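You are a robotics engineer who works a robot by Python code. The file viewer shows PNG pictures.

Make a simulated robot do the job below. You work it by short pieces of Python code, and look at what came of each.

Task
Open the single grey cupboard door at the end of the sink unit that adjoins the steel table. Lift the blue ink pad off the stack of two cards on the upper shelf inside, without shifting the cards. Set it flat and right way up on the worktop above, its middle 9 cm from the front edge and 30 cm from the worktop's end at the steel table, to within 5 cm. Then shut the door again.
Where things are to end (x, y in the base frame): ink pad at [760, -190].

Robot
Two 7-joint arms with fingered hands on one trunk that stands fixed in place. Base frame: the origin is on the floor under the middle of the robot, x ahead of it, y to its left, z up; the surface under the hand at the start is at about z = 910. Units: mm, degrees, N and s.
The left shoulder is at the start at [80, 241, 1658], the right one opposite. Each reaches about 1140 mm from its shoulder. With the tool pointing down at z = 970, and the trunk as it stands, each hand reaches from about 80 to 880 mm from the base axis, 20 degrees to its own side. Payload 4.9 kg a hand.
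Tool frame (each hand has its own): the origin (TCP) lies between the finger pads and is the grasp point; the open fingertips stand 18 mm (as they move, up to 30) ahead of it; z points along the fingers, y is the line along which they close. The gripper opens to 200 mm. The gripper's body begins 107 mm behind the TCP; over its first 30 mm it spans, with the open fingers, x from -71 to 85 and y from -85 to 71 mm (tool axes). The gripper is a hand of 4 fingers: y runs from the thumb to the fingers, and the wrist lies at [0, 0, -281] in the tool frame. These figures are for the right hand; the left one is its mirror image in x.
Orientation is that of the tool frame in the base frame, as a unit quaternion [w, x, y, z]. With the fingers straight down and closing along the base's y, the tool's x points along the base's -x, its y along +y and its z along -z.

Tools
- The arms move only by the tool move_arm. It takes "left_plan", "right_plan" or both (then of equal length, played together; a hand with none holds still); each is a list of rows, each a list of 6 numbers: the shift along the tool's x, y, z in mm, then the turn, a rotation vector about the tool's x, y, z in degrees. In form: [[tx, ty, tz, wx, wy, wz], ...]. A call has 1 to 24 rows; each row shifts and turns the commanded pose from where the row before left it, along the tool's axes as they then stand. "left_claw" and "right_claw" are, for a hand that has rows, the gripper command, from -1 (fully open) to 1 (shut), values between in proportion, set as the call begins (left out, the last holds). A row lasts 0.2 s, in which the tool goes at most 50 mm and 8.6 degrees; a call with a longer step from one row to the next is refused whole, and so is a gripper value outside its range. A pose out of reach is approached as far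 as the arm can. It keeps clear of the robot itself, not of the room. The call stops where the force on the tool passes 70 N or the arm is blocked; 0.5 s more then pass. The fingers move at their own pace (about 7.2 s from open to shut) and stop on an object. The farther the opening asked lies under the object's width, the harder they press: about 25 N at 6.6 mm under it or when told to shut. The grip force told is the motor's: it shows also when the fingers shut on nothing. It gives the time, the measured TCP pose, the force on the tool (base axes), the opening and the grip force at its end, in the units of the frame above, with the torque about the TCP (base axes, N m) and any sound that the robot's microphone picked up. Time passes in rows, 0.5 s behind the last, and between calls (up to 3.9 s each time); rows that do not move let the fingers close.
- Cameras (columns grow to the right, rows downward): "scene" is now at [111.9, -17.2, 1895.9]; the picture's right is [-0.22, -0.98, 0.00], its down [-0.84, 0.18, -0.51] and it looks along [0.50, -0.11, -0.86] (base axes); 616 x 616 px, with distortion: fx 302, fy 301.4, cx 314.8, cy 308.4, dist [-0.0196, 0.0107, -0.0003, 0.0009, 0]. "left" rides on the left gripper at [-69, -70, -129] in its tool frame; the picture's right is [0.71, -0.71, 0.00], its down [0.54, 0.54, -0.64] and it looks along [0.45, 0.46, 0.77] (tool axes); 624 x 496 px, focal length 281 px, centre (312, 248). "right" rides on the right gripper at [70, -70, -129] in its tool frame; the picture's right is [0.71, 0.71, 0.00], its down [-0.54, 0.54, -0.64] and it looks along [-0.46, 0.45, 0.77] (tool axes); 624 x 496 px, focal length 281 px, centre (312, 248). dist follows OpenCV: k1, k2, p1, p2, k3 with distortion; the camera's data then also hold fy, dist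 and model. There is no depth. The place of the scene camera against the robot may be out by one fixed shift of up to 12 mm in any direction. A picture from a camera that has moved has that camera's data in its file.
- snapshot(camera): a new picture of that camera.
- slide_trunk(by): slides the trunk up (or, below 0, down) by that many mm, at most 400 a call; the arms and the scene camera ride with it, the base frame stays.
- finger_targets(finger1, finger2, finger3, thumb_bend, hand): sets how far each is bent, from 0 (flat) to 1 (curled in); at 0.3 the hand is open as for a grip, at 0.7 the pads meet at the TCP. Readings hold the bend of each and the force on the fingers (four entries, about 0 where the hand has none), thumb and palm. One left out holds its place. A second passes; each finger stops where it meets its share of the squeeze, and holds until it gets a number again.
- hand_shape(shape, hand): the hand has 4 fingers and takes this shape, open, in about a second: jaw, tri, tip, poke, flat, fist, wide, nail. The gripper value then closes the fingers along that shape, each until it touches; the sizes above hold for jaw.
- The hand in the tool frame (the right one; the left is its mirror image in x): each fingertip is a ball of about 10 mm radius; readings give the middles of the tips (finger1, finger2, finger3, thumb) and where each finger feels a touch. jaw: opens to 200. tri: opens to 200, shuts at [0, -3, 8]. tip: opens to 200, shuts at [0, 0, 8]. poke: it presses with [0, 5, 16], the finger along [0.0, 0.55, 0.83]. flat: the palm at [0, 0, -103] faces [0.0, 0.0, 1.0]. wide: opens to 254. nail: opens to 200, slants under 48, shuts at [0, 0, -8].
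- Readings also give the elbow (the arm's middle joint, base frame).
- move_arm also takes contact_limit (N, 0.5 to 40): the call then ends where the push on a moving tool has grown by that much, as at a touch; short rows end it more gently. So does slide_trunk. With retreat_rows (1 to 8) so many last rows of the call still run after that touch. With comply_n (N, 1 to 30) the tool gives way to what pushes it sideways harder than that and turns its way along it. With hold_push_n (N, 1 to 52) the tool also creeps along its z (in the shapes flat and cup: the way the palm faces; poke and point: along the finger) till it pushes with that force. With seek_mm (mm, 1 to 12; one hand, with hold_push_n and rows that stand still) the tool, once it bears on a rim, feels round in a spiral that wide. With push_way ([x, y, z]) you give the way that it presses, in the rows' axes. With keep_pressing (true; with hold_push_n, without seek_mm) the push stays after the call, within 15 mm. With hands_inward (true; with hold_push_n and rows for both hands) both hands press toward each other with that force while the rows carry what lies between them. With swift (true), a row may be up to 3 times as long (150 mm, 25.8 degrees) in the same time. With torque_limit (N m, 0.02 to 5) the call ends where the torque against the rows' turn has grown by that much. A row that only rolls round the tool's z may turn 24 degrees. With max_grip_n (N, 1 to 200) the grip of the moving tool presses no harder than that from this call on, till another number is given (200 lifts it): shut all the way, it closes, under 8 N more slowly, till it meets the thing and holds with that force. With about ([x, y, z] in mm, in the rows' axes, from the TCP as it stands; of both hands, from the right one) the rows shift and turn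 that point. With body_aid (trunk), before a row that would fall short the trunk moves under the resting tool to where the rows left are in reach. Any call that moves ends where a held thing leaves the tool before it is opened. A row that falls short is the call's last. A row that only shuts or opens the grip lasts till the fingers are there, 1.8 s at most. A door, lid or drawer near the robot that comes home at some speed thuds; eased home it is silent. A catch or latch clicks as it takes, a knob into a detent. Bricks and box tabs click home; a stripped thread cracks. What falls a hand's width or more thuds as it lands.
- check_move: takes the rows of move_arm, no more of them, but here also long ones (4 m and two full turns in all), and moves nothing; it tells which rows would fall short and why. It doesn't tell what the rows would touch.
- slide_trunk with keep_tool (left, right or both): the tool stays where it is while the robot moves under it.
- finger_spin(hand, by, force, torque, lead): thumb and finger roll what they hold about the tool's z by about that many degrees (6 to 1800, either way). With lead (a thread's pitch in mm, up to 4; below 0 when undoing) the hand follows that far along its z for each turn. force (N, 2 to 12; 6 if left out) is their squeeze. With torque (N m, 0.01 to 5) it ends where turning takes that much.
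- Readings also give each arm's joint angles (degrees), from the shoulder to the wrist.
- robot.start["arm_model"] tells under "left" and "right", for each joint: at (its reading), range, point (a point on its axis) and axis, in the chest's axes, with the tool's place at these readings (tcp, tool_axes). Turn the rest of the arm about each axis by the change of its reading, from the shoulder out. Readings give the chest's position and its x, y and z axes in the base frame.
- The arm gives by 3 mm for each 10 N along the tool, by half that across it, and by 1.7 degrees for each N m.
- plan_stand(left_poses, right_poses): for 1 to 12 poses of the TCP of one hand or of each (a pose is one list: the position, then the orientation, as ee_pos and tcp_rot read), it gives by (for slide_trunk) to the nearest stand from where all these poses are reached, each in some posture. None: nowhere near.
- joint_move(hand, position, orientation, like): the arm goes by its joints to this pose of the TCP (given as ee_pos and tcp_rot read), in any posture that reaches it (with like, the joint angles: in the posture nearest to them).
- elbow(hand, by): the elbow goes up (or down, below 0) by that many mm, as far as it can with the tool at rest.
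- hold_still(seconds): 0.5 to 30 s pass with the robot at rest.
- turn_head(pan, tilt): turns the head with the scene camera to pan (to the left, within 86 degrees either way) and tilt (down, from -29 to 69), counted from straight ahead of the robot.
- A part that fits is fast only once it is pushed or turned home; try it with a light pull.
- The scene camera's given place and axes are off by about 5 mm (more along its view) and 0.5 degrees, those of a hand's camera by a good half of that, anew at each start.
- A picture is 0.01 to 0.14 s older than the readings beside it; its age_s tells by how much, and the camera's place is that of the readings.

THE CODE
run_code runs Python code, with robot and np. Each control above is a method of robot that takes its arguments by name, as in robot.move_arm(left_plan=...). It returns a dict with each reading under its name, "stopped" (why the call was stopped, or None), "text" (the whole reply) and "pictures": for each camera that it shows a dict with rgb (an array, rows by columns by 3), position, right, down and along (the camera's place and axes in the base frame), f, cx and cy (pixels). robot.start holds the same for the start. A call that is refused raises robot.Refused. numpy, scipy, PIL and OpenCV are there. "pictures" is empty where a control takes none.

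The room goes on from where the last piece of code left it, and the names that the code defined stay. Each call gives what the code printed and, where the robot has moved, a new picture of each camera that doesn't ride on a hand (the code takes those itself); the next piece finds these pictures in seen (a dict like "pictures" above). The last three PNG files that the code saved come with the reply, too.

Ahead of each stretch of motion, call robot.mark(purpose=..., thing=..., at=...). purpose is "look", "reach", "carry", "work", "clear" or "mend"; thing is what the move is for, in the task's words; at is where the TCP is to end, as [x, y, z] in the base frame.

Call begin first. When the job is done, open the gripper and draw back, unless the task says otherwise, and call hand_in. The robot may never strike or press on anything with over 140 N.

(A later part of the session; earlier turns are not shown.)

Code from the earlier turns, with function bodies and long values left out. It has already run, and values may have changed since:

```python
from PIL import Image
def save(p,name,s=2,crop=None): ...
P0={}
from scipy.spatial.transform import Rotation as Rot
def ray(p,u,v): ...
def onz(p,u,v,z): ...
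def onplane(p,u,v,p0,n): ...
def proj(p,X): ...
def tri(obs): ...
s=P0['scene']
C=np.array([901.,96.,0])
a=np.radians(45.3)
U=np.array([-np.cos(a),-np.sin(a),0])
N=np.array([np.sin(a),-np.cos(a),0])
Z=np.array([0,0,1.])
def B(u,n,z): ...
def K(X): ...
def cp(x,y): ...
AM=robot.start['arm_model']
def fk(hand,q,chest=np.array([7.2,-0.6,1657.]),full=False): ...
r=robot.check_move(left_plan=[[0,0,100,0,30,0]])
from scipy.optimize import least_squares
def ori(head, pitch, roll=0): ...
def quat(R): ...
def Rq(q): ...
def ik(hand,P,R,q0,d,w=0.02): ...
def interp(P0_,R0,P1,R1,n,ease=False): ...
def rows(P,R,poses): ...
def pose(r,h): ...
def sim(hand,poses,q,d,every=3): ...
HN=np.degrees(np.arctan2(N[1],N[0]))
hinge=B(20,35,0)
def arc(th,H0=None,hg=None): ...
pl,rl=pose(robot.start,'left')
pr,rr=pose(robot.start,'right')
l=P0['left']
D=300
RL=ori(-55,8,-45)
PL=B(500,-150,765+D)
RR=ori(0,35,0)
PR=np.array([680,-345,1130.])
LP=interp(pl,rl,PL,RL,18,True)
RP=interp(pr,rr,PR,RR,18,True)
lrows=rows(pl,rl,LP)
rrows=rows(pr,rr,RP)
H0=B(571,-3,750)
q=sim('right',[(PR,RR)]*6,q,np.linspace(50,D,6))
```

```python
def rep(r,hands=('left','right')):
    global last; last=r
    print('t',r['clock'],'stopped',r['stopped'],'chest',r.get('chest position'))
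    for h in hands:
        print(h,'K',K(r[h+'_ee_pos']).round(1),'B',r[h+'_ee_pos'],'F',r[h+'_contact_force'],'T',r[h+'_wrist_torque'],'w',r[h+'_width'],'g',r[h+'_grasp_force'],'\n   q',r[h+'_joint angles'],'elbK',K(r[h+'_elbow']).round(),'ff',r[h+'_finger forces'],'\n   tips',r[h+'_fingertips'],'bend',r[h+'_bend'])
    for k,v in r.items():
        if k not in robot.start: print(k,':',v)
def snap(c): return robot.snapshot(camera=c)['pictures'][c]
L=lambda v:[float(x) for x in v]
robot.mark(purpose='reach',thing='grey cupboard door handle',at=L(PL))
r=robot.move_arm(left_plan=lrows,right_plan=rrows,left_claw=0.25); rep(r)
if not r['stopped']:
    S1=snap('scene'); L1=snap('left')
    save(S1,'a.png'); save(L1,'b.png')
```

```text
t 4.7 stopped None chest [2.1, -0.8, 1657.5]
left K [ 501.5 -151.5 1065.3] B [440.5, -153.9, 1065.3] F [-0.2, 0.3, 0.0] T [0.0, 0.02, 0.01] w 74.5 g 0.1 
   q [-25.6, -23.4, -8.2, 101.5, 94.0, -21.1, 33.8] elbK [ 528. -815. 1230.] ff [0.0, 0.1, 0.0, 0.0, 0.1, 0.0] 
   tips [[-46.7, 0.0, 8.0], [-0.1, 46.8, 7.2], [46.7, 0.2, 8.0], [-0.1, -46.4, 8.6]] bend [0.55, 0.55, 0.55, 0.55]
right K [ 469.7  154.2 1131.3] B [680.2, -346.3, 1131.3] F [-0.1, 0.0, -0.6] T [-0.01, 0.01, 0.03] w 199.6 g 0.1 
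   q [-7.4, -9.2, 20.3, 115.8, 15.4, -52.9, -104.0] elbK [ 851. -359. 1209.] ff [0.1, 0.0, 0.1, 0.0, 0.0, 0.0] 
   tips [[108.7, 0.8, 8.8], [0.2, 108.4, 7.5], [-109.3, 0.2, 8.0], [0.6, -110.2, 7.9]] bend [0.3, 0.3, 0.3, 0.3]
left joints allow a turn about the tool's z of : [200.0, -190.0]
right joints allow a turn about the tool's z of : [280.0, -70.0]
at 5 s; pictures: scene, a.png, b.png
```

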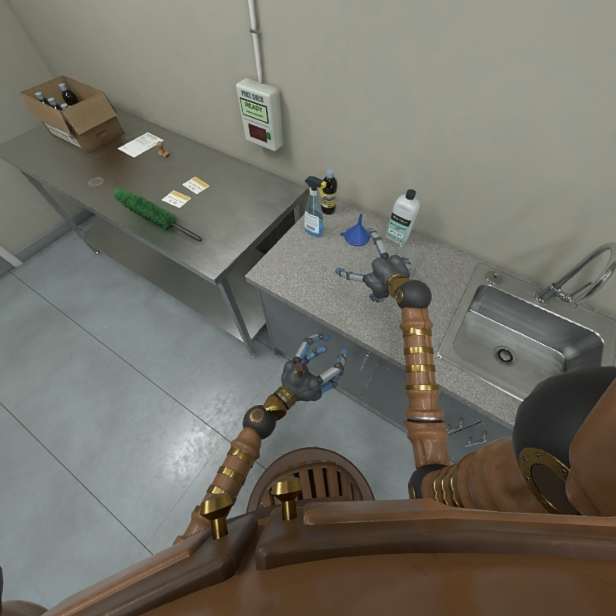

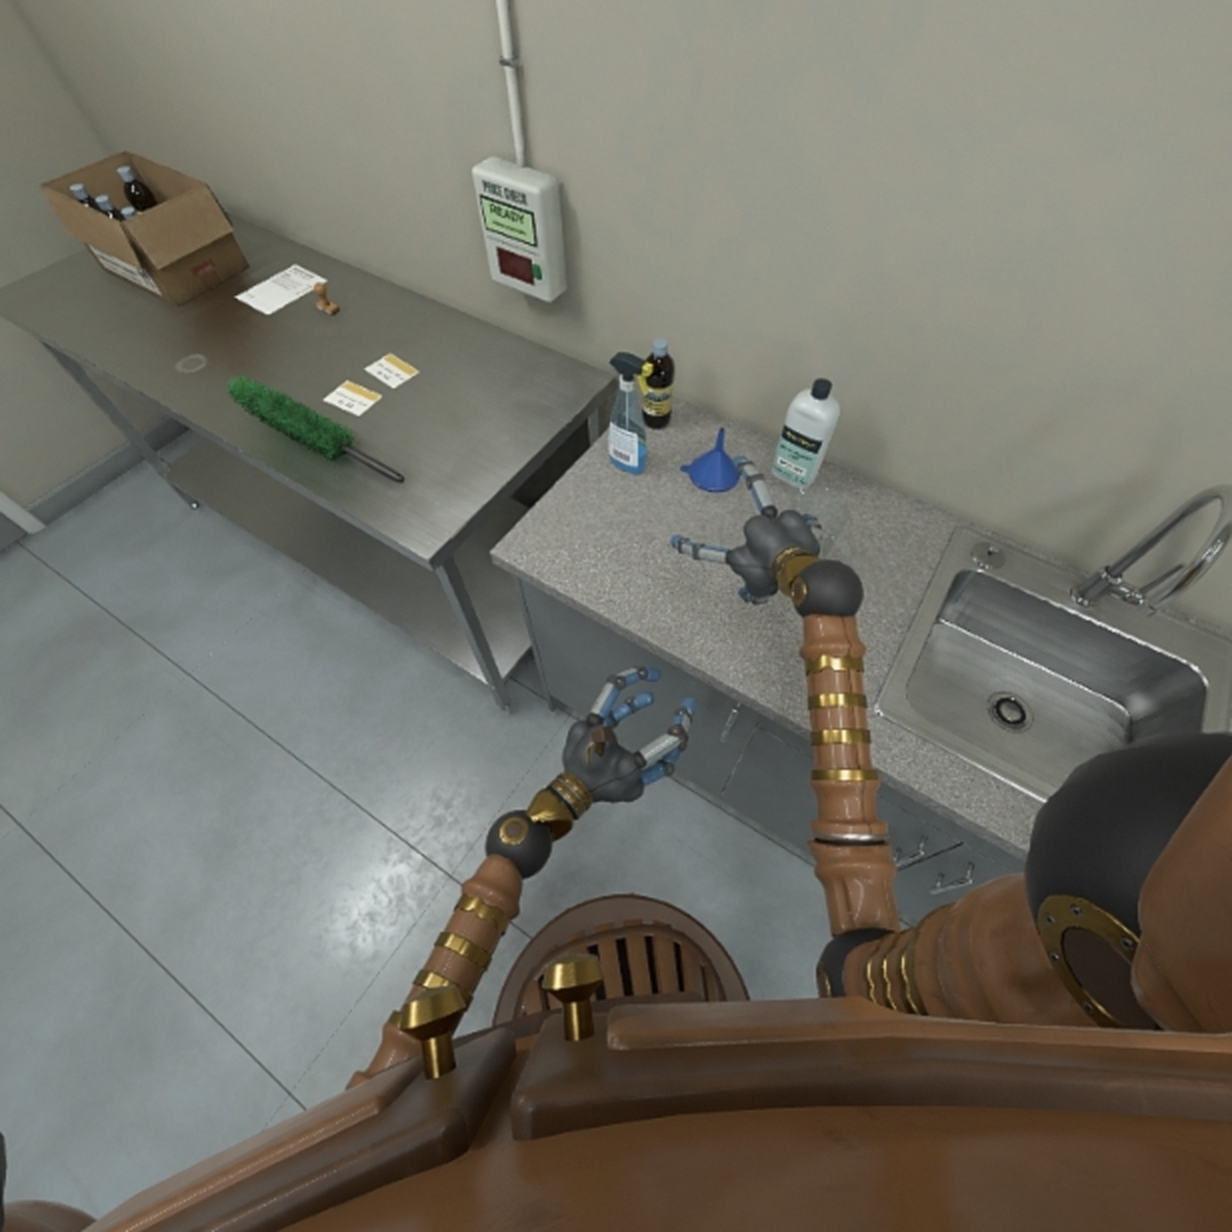

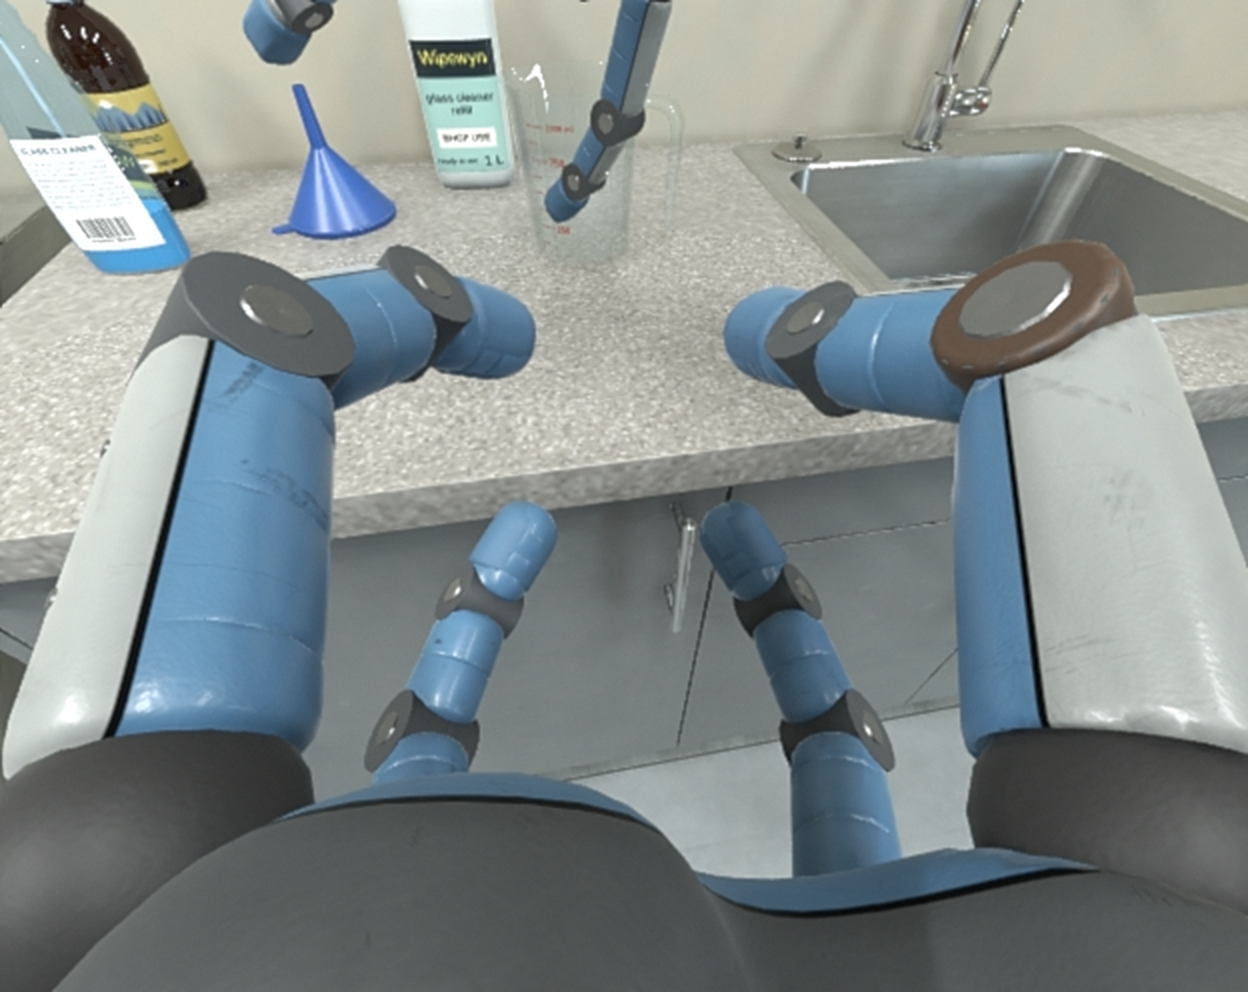

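```python
robot.mark(purpose='reach',thing='grey cupboard door handle',at=L(PL-D*Z))
r=robot.slide_trunk(by=-D,keep_tool='right'); rep(r)
S2=snap('scene'); L2=snap('left')
save(S2,'a.png'); save(L2,'b.png')
```

```text
t 9.8 stopped None chest [2.6, -1.0, 1357.2]
left K [ 502.5 -152.3  766.8] B [439.3, -154.1, 766.8] F [0.5, 1.2, 0.2] T [0.03, 0.01, -0.01] w 74.5 g 0.0 
   q [-25.7, -23.4, -8.1, 101.6, 93.9, -21.1, 34.0] elbK [ 527. -818.  932.] ff [0.0, 0.0, 0.0, 0.0, 0.0, 0.0] 
   tips [[-46.7, 0.0, 8.0], [-0.1, 46.8, 7.2], [46.7, 0.2, 8.0], [-0.1, -46.4, 8.6]] bend [0.55, 0.55, 0.55, 0.55]
right K [ 469.1  152.9 1132.8] B [679.7, -345.0, 1132.8] F [0.3, -0.2, -0.3] T [0.0, 0.0, 0.03] w 199.6 g 0.0 
   q [-5.3, 17.5, 23.2, 138.1, 10.0, -101.1, -103.4] elbK [ 696. -226.  943.] ff [0.1, 0.1, 0.0, 0.1, 0.0, 0.0] 
   tips [[108.7, 0.8, 8.8], [0.2, 108.4, 7.5], [-109.3, 0.2, 8.0], [0.6, -110.2, 7.9]] bend [0.3, 0.3, 0.3, 0.3]
at 10 s; pictures: scene, a.png, b.png
```

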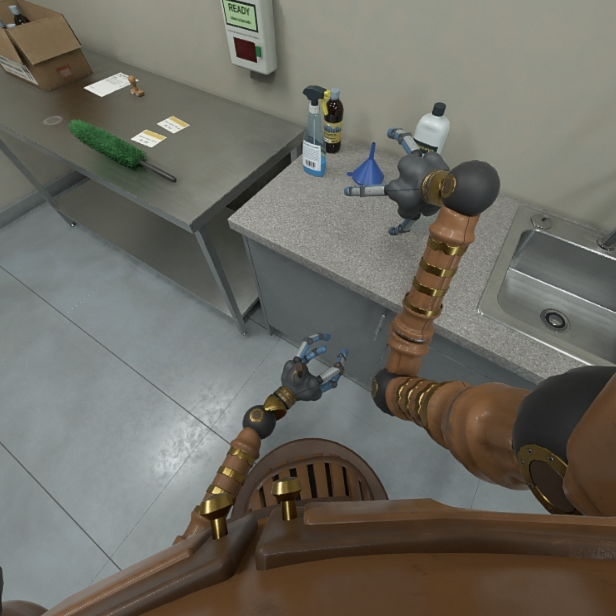

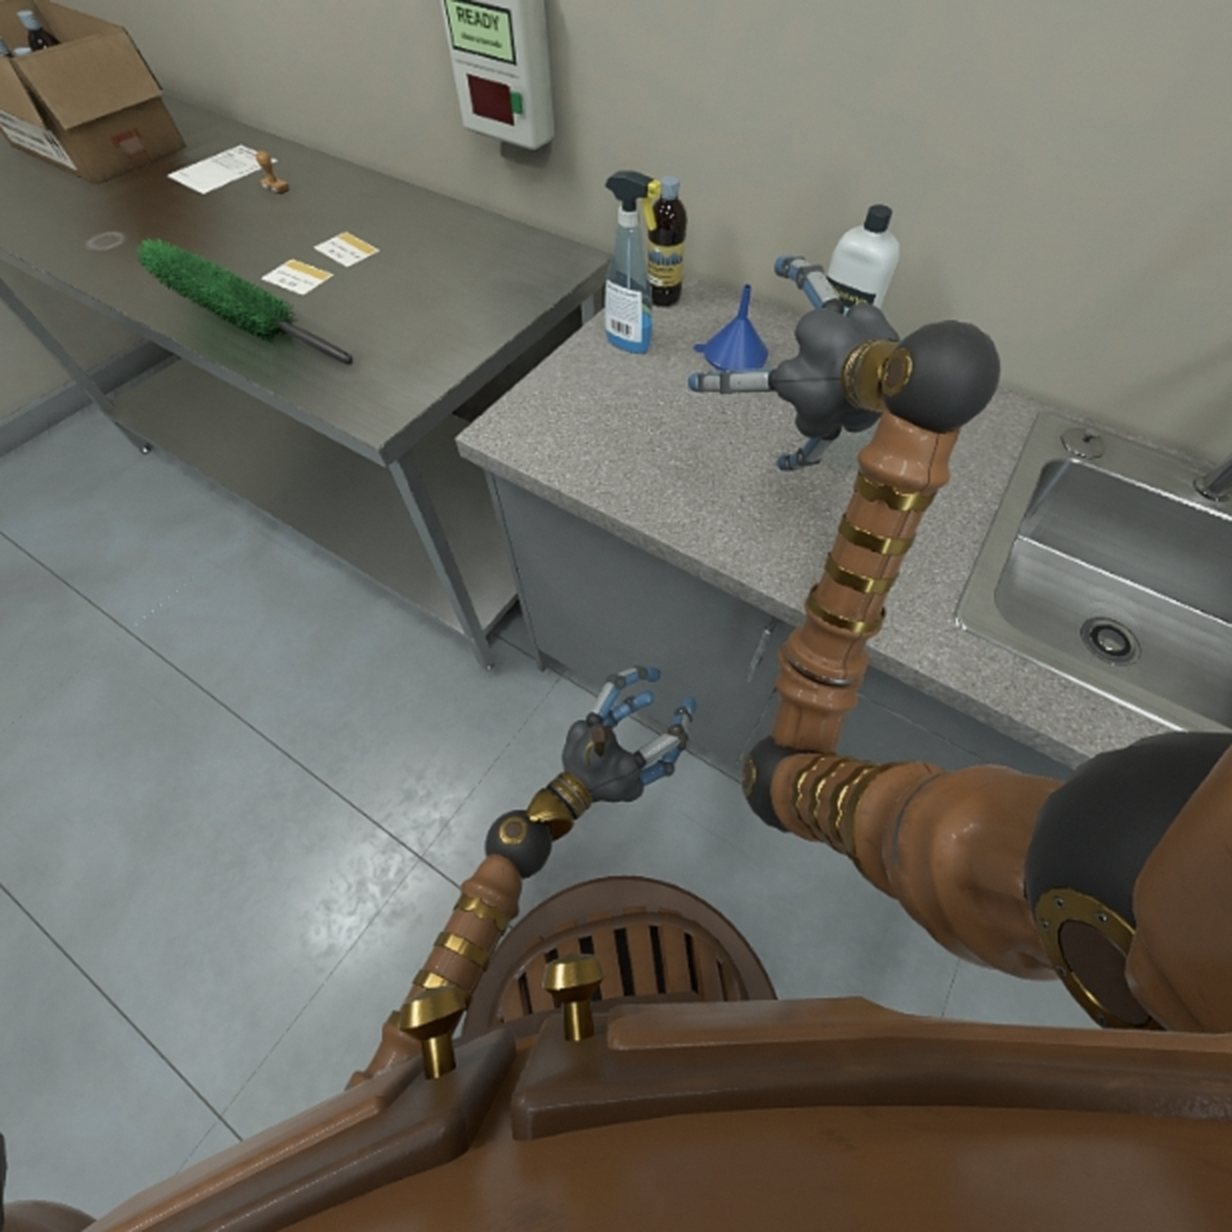

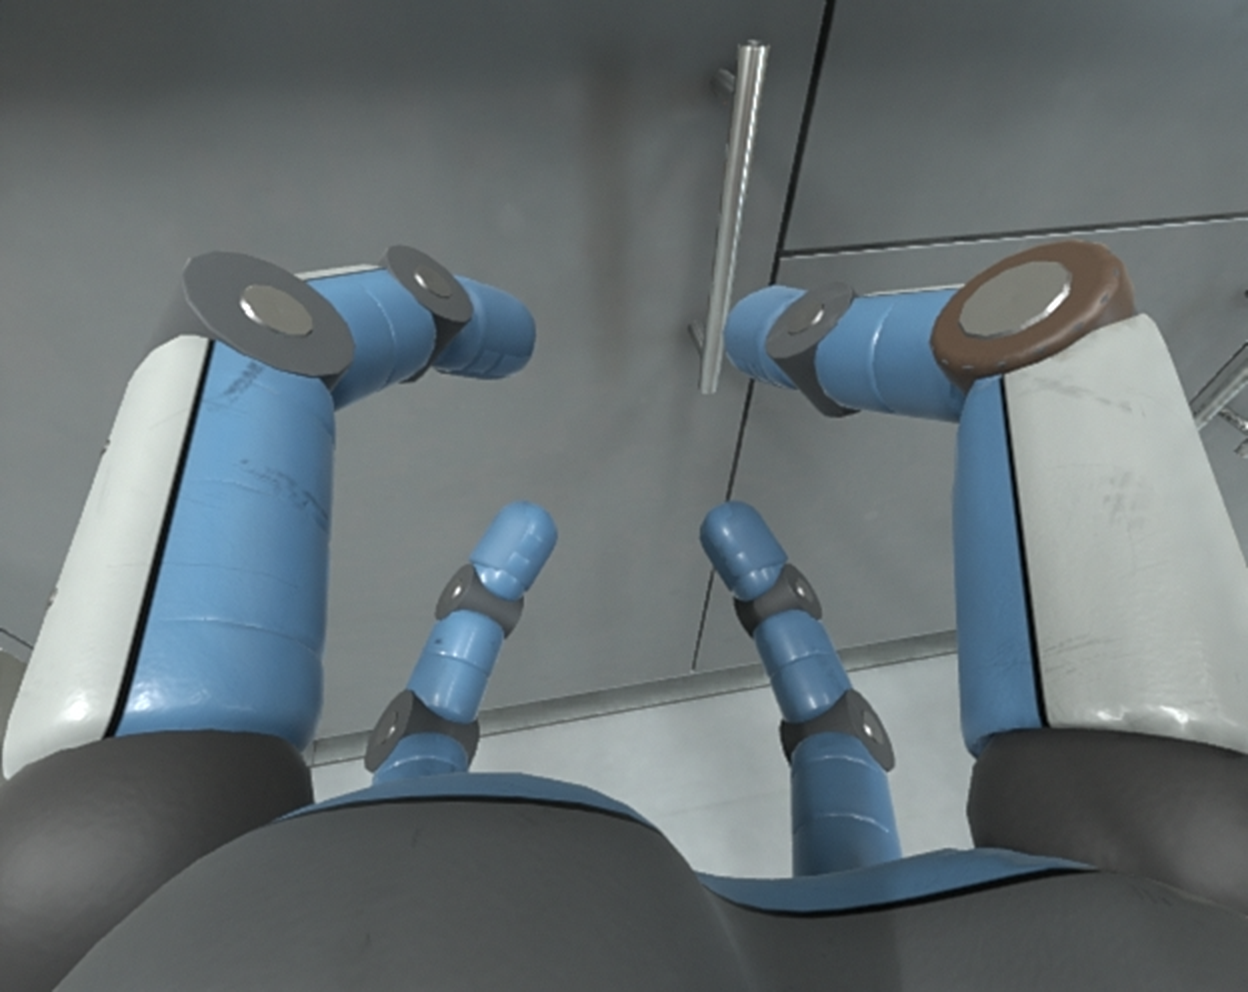

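```python
from PIL import ImageDraw
def zoom(p,box,s=8,marks=(),gain=1):
    a=np.clip(p['rgb'].astype(float)*gain,0,255).astype(np.uint8)
    im=Image.fromarray(a).crop(box); im=im.resize((im.width*s,im.height*s),Image.BICUBIC); d=ImageDraw.Draw(im)
    for x in range((box[0]//10+1)*10,box[2],10):
        X=(x+.5-box[0])*s; d.line([(X,0),(X,8)],fill='yellow'); d.text((X-8,10),str(x),fill='yellow')
    for y in range((box[1]//10+1)*10,box[3],10):
        Y=(y+.5-box[1])*s; d.line([(0,Y),(8,Y)],fill='yellow'); d.text((10,Y-5),str(y),fill='yellow')
    for m in marks:
        X,Y=(m[0]+.5-box[0])*s,(m[1]+.5-box[1])*s; d.ellipse([X-3,Y-3,X+3,Y+3],outline='red')
    return im
def side(ims,name):
    W=sum(i.width for i in ims);H=max(i.height for i in ims);o=Image.new('RGB',(W,H));x=0
    for i in ims:o.paste(i,(x,0));x+=i.width
    o.save(name)
P,R=pose(last,'left')
tips=[proj(L2,P+R@np.array(t)) for t in last['left_fingertips']]; print(np.array(tips)*2+1)
for nm,a1,a2 in [('top',(689,521),(754,44)),('bot',(677,629),(708,390)),('junction',(722,554),(779,256)),('gapbot',(679,744),(694,669)),('post top',(675,508),(722,78)),('post bot',(669,589),(696,328))]:
    X,e=tri([(L1,a1[0]/2-.5,a1[1]/2-.5),(L2,a2[0]/2-.5,a2[1]/2-.5)]); print(nm,K(X),e)
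for uv in [(0,541),(340,497),(700,452),(950,421),(1247,384)]: print(K(onz(L1,uv[0]/2-.5,uv[1]/2-.5,910)))
print('corner',K(onz(S2,457/2-.5,438/2-.5,910)),K(onz(S2,800/2-.5,610/2-.5,910)),K(onz(S2,1080/2-.5,752/2-.5,910)))
side([zoom(L1,(310,220,400,390),6),zoom(L2,(320,0,440,210),5)],'a.png')
zoom(L2,(190,110,440,320),4,tips).save('b.png')
```

```text
[[504.187 350.664]
 [530.393 534.782]
 [726.193 533.476]
 [754.527 350.248]]
top [581.68    5.335 835.859] [np.float64(0.25959388606794176), np.float64(0.2595938860681269)]
bot [581.426   1.015 668.679] [np.float64(0.6043904469627569), np.float64(0.6043904469626217)]
junction [631.889  42.976 728.529] [np.float64(2.143150494979991), np.float64(2.1431504949802247)]
gapbot [630.499  43.427 167.13 ] [np.float64(0.005558724899255058), np.float64(0.005558724899450042)]
post top [578.891  34.186 819.103] [np.float64(0.7841454815786579), np.float64(0.7841454815785651)]
post bot [580.176  34.573 691.429] [np.float64(0.13655977153584248), np.float64(0.1365597715358999)]
[143.794   7.836 910.   ]
[342.099   8.037 910.   ]
[583.365   6.729 910.   ]
[773.146   5.443 910.   ]
[1027.437    3.909  910.   ]
corner [ -2.706   3.239 910.   ] [602.858  -3.584 910.   ] [962.932  -9.098 910.   ]
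at 10 s; pictures: a.png, b.png
```

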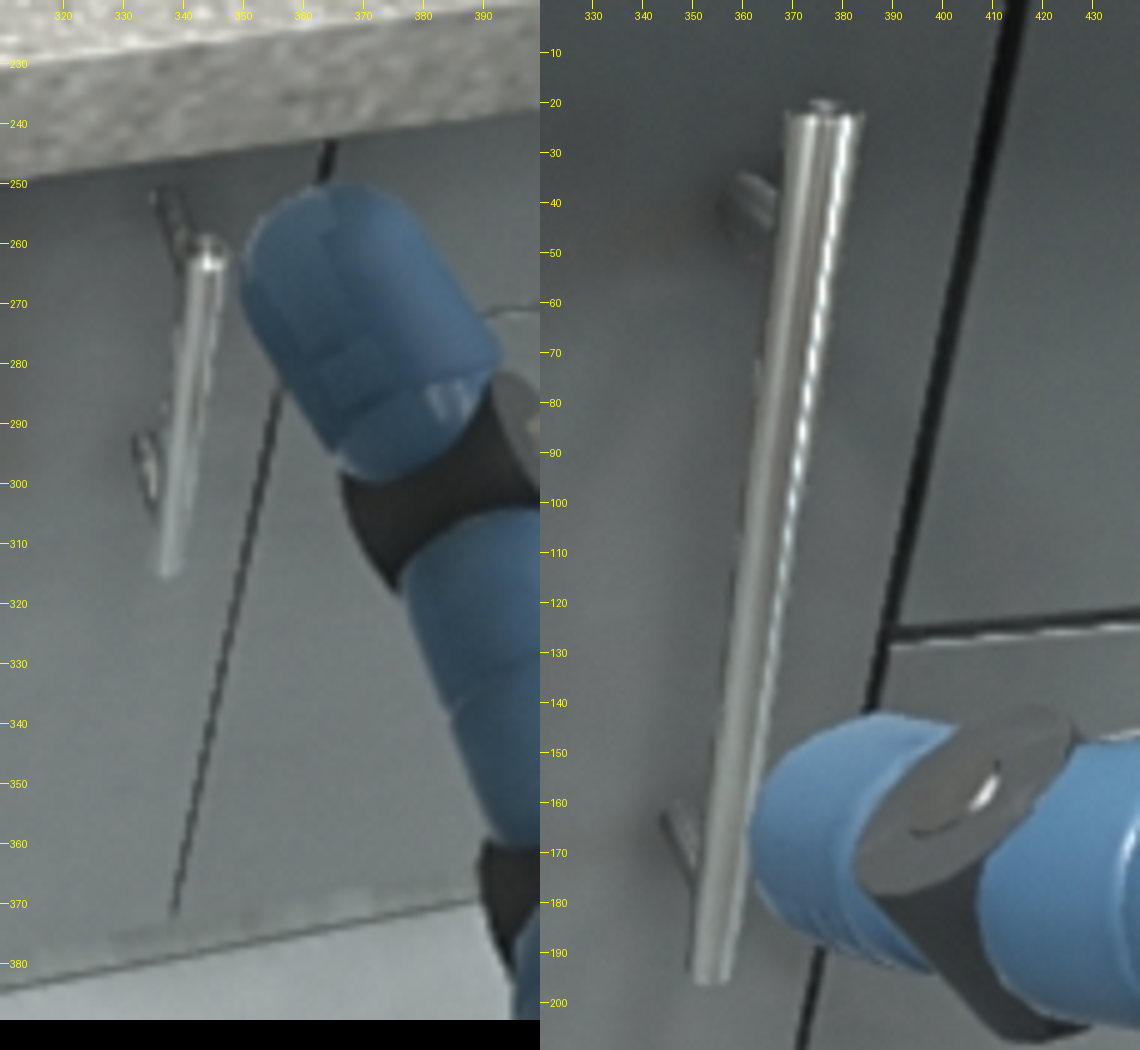

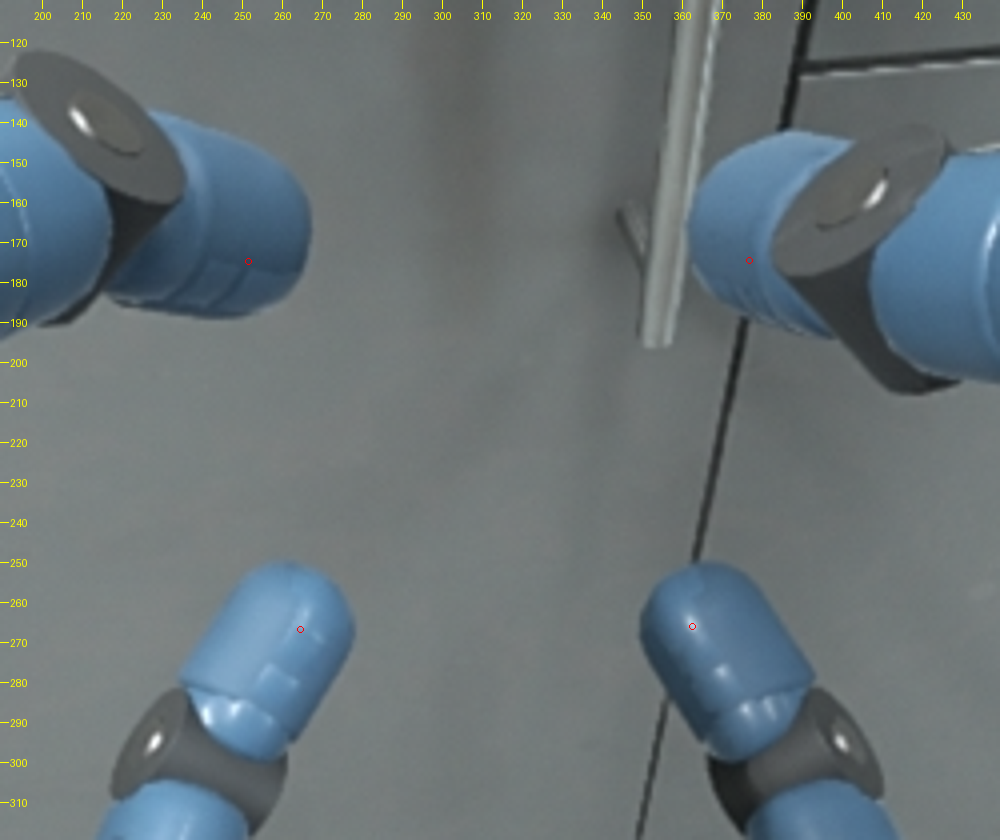

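```python
def go(h,poses,**kw):
    P,R=pose(last,h) if h not in CMD else CMD[h]
    r=robot.move_arm(**{h+'_plan':rows(P,R,poses)},**kw)
    if r['stopped'] or 'comply_n' in kw or 'hold_push_n' in kw: CMD.pop(h,None)
    else: CMD[h]=poses[-1]
    rep(r,(h,)); return r
CMD={}
def cur(h): return CMD[h] if h in CMD else pose(last,h)
RG=ori(-54,3,-45); G=B(581.5,6,754)
robot.mark(purpose='reach',thing='grey cupboard door handle',at=L(G))
r=go('left',interp(*cur('left'),G-45*RG[:,2],RG,6,True),left_claw=0.42)
L3=snap('left'); P,R=pose(last,'left')
zoom(L3,(150,0,480,400),3,[proj(L3,B(581.5,4,z)) for z in (668,700,754,800,836)]+[proj(L3,P+R@np.array(t)) for t in last['left_fingertips']]).save('a.png')
```

```text
t 11.5 stopped None chest [3.0, -0.3, 1356.9]
left K [570.7 -37.6 756.9] B [472.9, -283.2, 756.9] F [0.1, 0.2, 0.3] T [0.01, 0.0, 0.04] w 57.8 g 0.1 
   q [-3.6, -10.7, -39.0, 84.2, 129.6, -15.0, -3.2] elbK [ 527. -707.  912.] ff [0.0, 0.0, 0.0, 0.1, 0.1, 0.0] 
   tips [[-39.0, 0.4, 7.7], [0.0, 39.2, 8.3], [38.9, 0.0, 8.3], [-0.2, -38.5, 8.5]] bend [0.58, 0.58, 0.59, 0.59]
left joints allow a turn about the tool's z of : [100.0, -200.0]
at 12 s; pictures: scene, a.png
```

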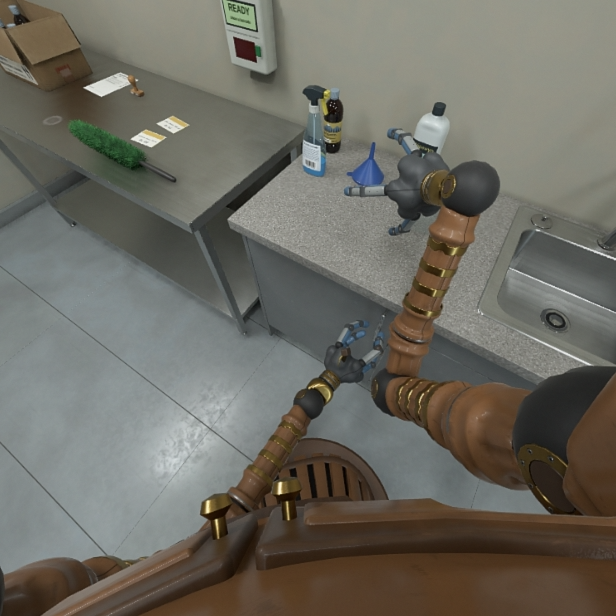

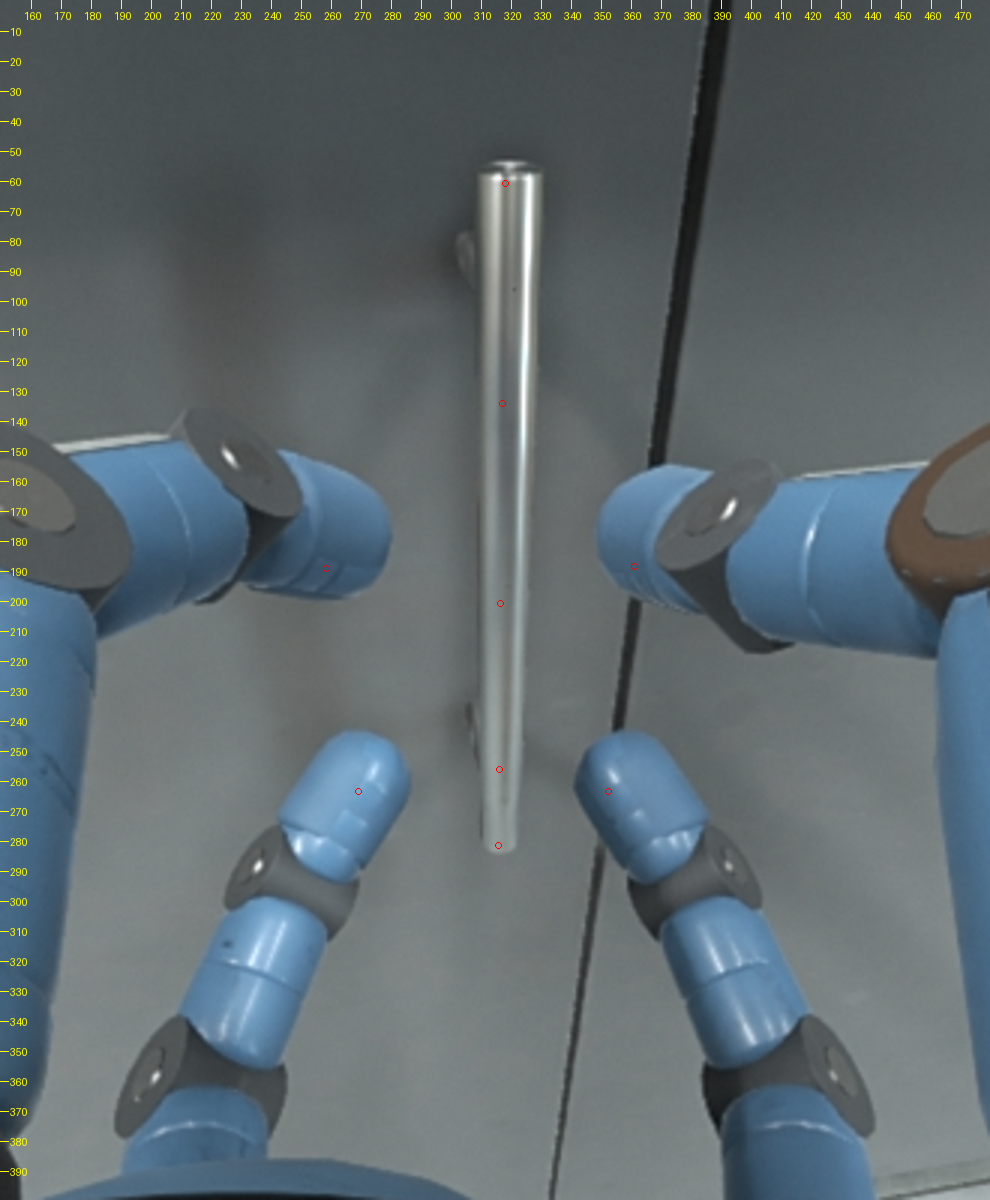

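```python
CMD.clear()
G=B(581,6,754)
r=go('left',interp(*cur('left'),G,RG,5),contact_limit=6)
if not r['stopped']:
    r=robot.move_arm(left_plan=[[0]*6],left_claw=1); rep(r,('left',))
L4=snap('left'); save(L4,'a.png')
```

```text
t 14.5 stopped None chest [3.0, -0.4, 1356.9]
left K [584.5   6.6 753.2] B [494.6, -324.1, 753.2] F [1.3, 0.0, 0.9] T [0.03, -0.03, 0.05] w 57.8 g 0.0 
   q [14.3, -4.2, -62.7, 77.8, 152.5, -12.0, -22.1] elbK [ 506. -662.  908.] ff [0.0, 0.0, 0.0, 0.1, 0.0, 0.0] 
   tips [[-39.0, 0.4, 7.7], [0.0, 39.2, 8.3], [38.9, 0.0, 8.3], [-0.6, -38.9, 8.4]] bend [0.58, 0.58, 0.58, 0.59]
left joints allow a turn about the tool's z of : [130.0, -200.0]
t 17.2 stopped None chest [3.2, -0.8, 1356.9]
left K [584.    7.4 753.5] B [495.5, -324.3, 753.5] F [0.9, -1.8, -0.3] T [0.0, 0.02, -0.01] w 9.4 g 0.0 
   q [14.5, -4.1, -62.9, 77.8, 152.7, -12.0, -22.3] elbK [ 504. -662.  909.] ff [0.1, 0.0, 0.1, 0.0, 0.0, 0.1] 
   tips [[-12.9, -0.1, 5.6], [-1.3, 13.8, 5.7], [10.7, 2.1, 7.2], [0.1, -11.2, 7.2]] bend [0.7, 0.7, 0.7, 0.69]
left_mean force : [0.77, -0.84, 0.11]
right_mean force : [0.05, -0.12, -0.02]
left joints allow a turn about the tool's z of : [130.0, -200.0]
at 17 s; pictures: scene, a.png
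```

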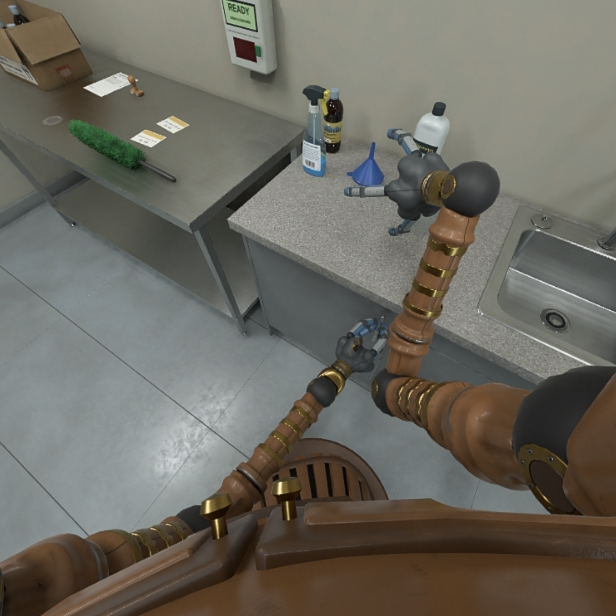

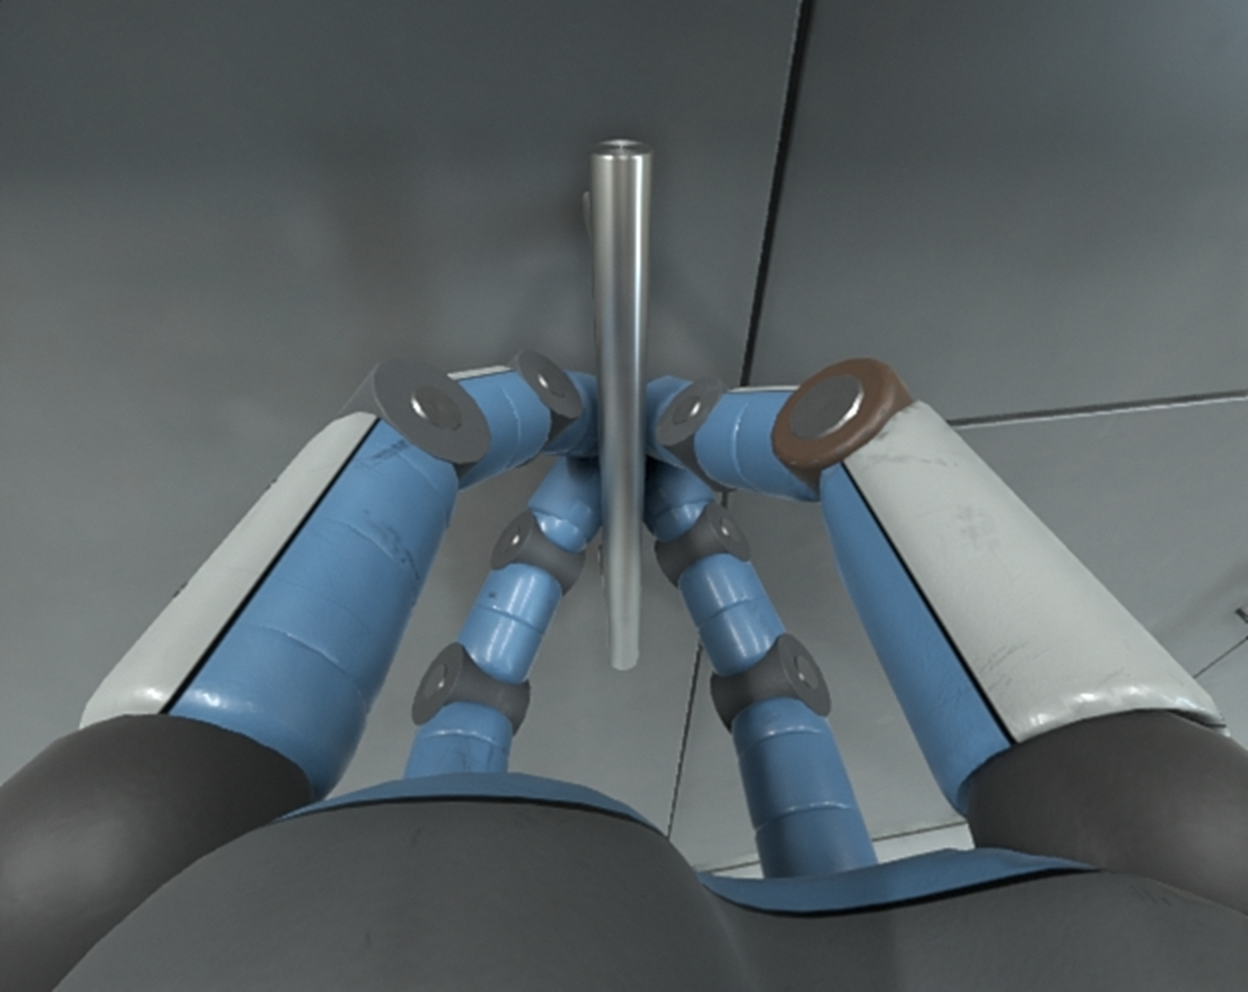

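```python
for p,uv in [(L2,(314,741)),(L2,(0,630)),(L1,(0,632)),(S2,(496,480)),(S2,(540,650))]:
    print(K(onplane(p,uv[0]/2-.5,uv[1]/2-.5,B(0,38,0),N)))
hinge=B(28,45,0)
Pg,Rg=pose(last,'left')
OFF=np.array([0,0,-6.])  # bar centre in tool frame
BAR0=Pg+Rg@OFF
def doorpose(t):
    R=Rot.from_euler('z',-(29*np.tanh(t/32)),degrees=True).as_matrix()@Rg
    return arc(t,BAR0,hinge)-R@OFF,R
ths=[0.5,1.3,2.5,4,6,8.5,11,14,17,20,23,26,29,32]
allp=[doorpose(t) for t in np.linspace(4,76,19)]
print(robot.check_move(left_plan=rows(Pg,Rg,allp))['text'])
q=sim('left',allp,last['left_joint angles'],D,2)
```

```text
[144.954  38.    163.791]
[ 33.219  38.    481.104]
[ 30.568  38.    778.429]
[ 22.983  38.    797.499]
[ 16.516  38.    141.37 ]
every row is in reach
left fingertips at the last pose, as now bent (base frame): [[467.0, 354.0, 758.0], [468.0, 355.0, 737.0], [448.0, 351.0, 741.0], [447.0, 351.0, 758.0]]
1 [ -5. -13. -31.  87. 108. -26.  16.] err 0.0 elb [ 10. 226. 914.] [ 534. -725.  914.] wr [313. -17. 769.]
3 [ -9. -20. -18.  93.  98. -41.  24.] err 0.0 elb [-36. 246. 924.] [ 553. -772.  924.] wr [303.  64. 769.]
5 [-10. -24.  -7.  97.  95. -56.  26.] err 0.0 elb [-64. 262. 933.] [ 561. -803.  933.] wr [298. 145. 769.]
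7 [-11. -26.   3.  98.  96. -69.  26.] err 0.0 elb [-78. 275. 938.] [ 561. -822.  938.] wr [298. 226. 769.]
9 [-12. -26.  14.  97.  96. -81.  27.] err 0.0 elb [-75. 285. 938.] [ 552. -827.  938.] wr [303. 306. 769.]
11 [-13. -23.  25.  94.  96. -92.  27.] err 0.0 elb [-55. 291. 932.] [ 534. -816.  932.] wr [315. 384. 769.]
13 [ -14.  -17.   38.   88.   93. -105.   28.] err 0.0 elb [-11. 291. 920.] [ 503. -785.  920.] wr [335. 461. 769.]
15 [ -34.  -10.   66.   79.   89. -115.   27.] err 0.0 elb [ 49. 308. 914.] [ 449. -755.  914.] wr [364. 535. 769.]
17 [ -75.  -21.   95.   67.  102. -108.   23.] err 0.0 elb [ 77. 412. 942.] [ 355. -808.  942.] wr [401. 605. 769.]
18 [ -86.  -27.  100.   60.  108. -107.   20.] err 0.0 elb [106. 450. 961.] [ 307. -814.  961.] wr [423. 637. 769.]
at 17 s; pictures: scene
```

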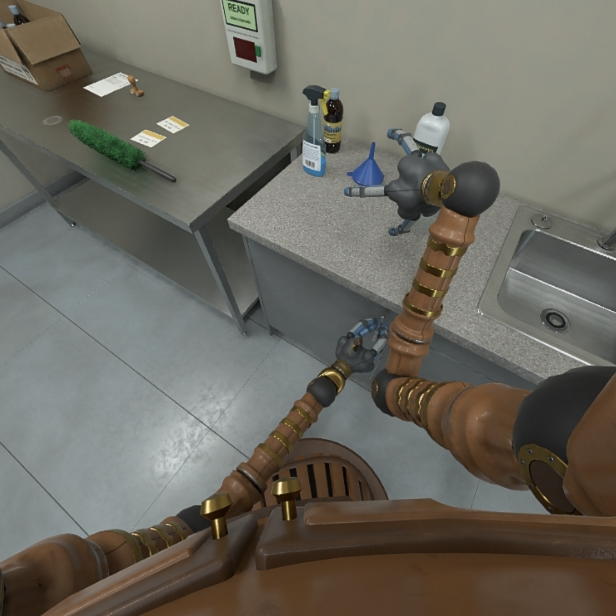

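```python
hinge=B(31,45,0)
CMD.clear()
robot.mark(purpose='work',thing='grey cupboard door',at=L(doorpose(76)[0]))
r=go('left',[doorpose(t) for t in ths+[35,38,40]],comply_n=10)
def doorstate():
    P,R=pose(last,'left'); b=P+R@OFF; v=K(b)-K(hinge); v0=K(BAR0)-K(hinge)
    th=np.degrees(np.arctan2(v0[1],v0[0])-np.arctan2(v[1],v[0])); print('theta',th,'rad',np.hypot(*v[:2]),np.hypot(*v0[:2]),'heading',np.degrees(np.arctan2(R[1,2],R[0,2]))); return th
doorstate()
L5=snap('left'); S3=snap('scene'); save(L5,'a.png',1.5); save(S3,'b.png')
```

```text
t 18.8 stopped stopped in row 5 (left hand): the held thing left the tool; the commanded pose is now the measured one chest [2.7, -2.5, 1356.9]
left K [581.3 -22.8 753.8] B [475.9, -301.1, 753.8] F [2.2, -2.6, 1.7] T [0.05, 0.03, 0.0] w 7.6 g 24.6 
   q [-3.4, -7.7, -40.6, 81.9, 125.7, -16.5, 2.4] elbK [ 513. -690.  912.] ff [0.0, 0.0, 0.0, 0.0, 0.0, 0.0] 
   tips [[-9.2, 0.8, 6.1], [0.2, 11.3, 4.8], [8.8, 1.1, 6.0], [-0.3, -10.2, 6.5]] bend [0.71, 0.71, 0.71, 0.68]
left joints allow a turn about the tool's z of : [150.0, -200.0]
stopped in row 5 (left hand) : the held thing left the tool; the commanded pose is now the measured one
theta 3.1389954071114246 rad 553.8655806119076 553.7046075237387 heading -57.51870187806804
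at 19 s; pictures: scene, a.png, b.png
```

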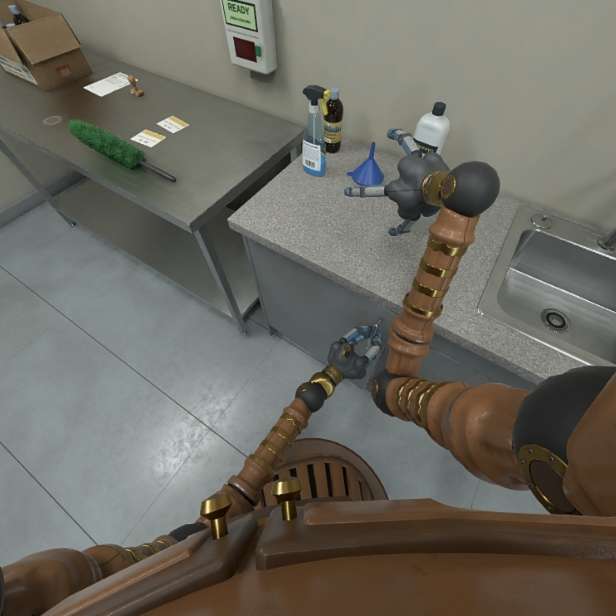

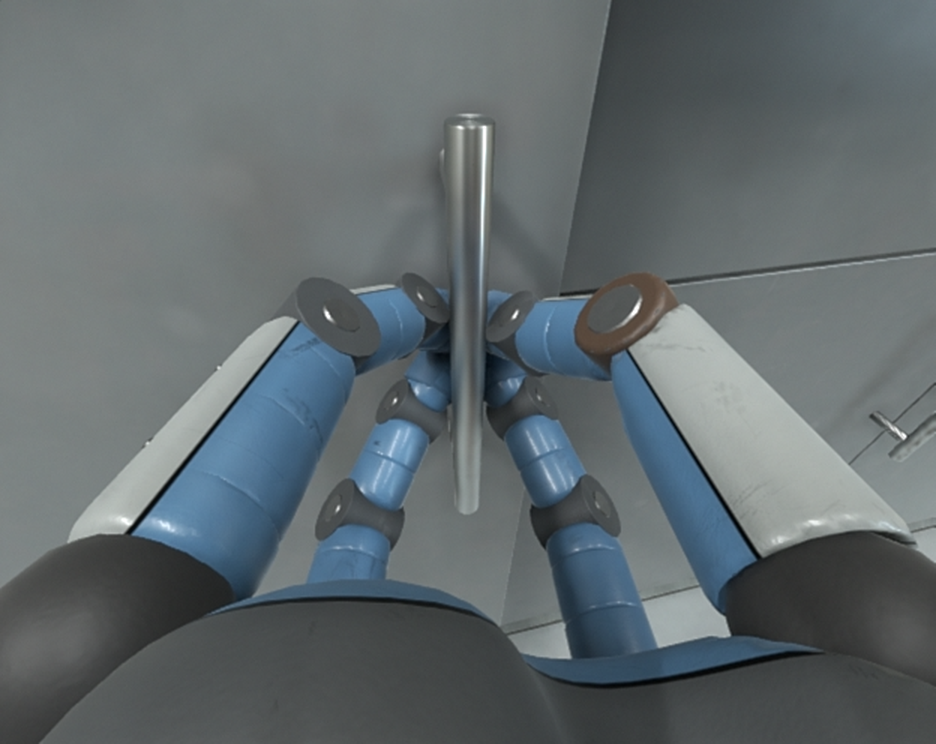

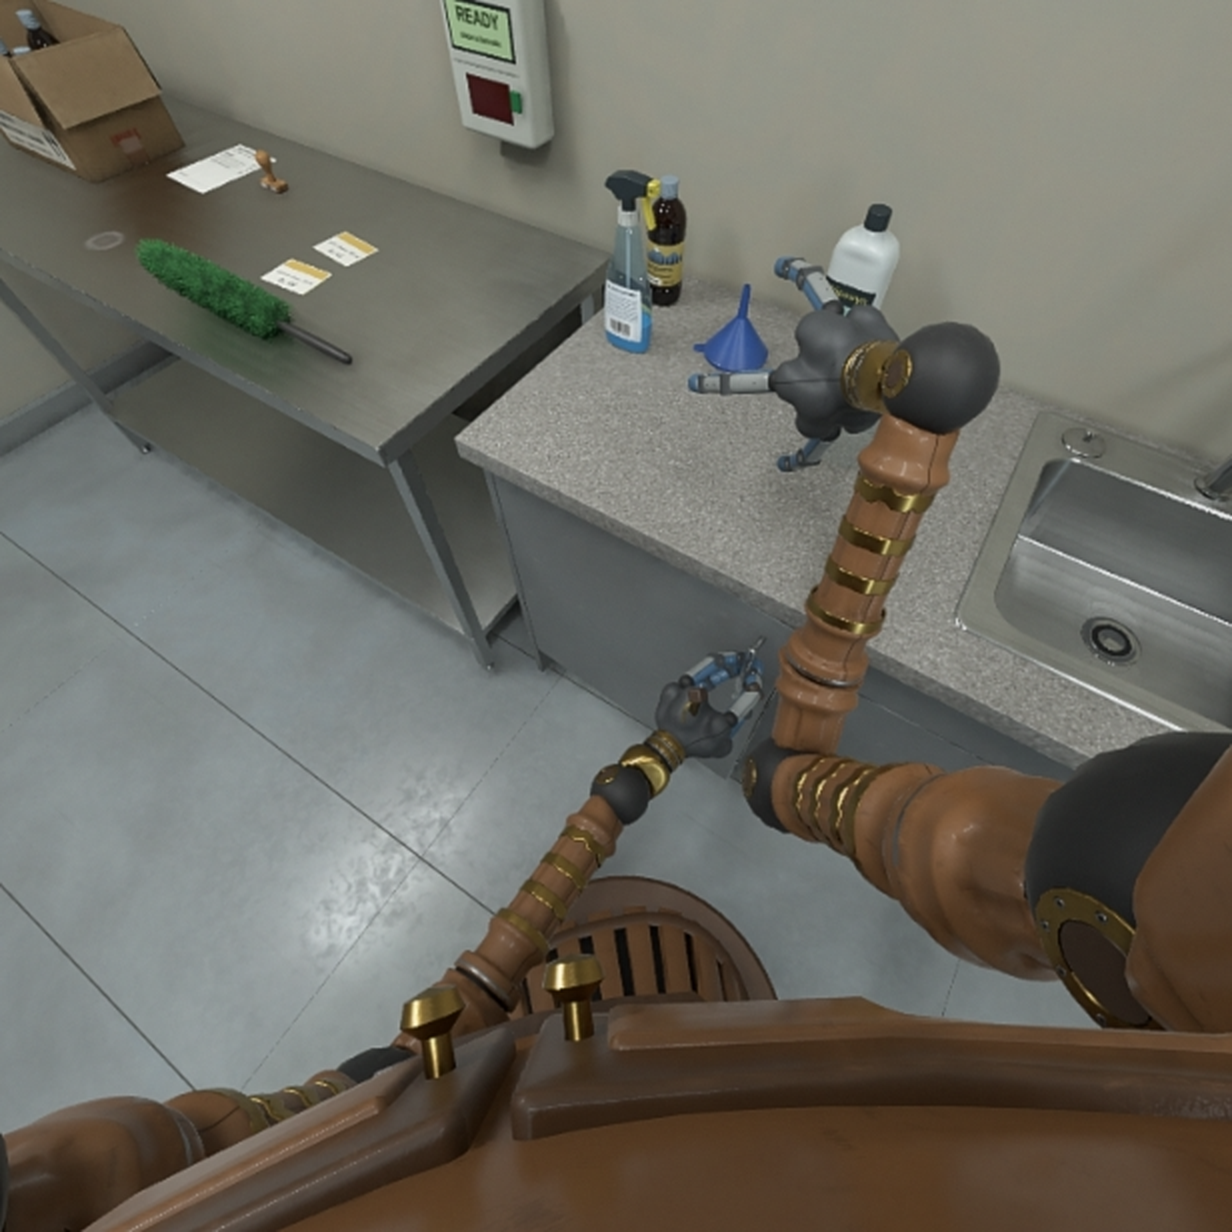

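```python
r=go('left',[doorpose(t) for t in [4,5.3,7,9,11.5,14,17,20,23,26,29,32,35,37.5,39.5,41]],comply_n=10)
doorstate()
L5=snap('left'); S3=snap('scene'); save(L5,'a.png',1.5); save(S3,'b.png')
```

```text
t 20.5 stopped stopped in row 7 (left hand): the held thing left the tool; the commanded pose is now the measured one chest [2.3, -2.2, 1356.9]
left K [ 565.3 -101.7  753.7] B [431.1, -234.3, 753.7] F [-0.1, -1.4, 0.1] T [0.01, 0.0, 0.0] w 8.2 g 25.1 
   q [-11.2, -16.4, -22.8, 89.9, 104.1, -30.7, 19.4] elbK [ 537. -749.  919.] ff [0.0, 0.1, 0.1, 0.0, 0.0, 0.0] 
   tips [[-9.2, 0.8, 6.1], [-0.9, 11.3, 5.3], [7.8, 1.0, 7.2], [-0.3, -10.2, 6.5]] bend [0.71, 0.71, 0.71, 0.68]
left joints allow a turn about the tool's z of : [190.0, -160.0]
stopped in row 7 (left hand) : the held thing left the tool; the commanded pose is now the measured one
theta 11.463088590615726 rad 553.7503061201083 553.7046075237387 heading -63.40456913997083
at 22 s; pictures: scene, a.png, b.png
```

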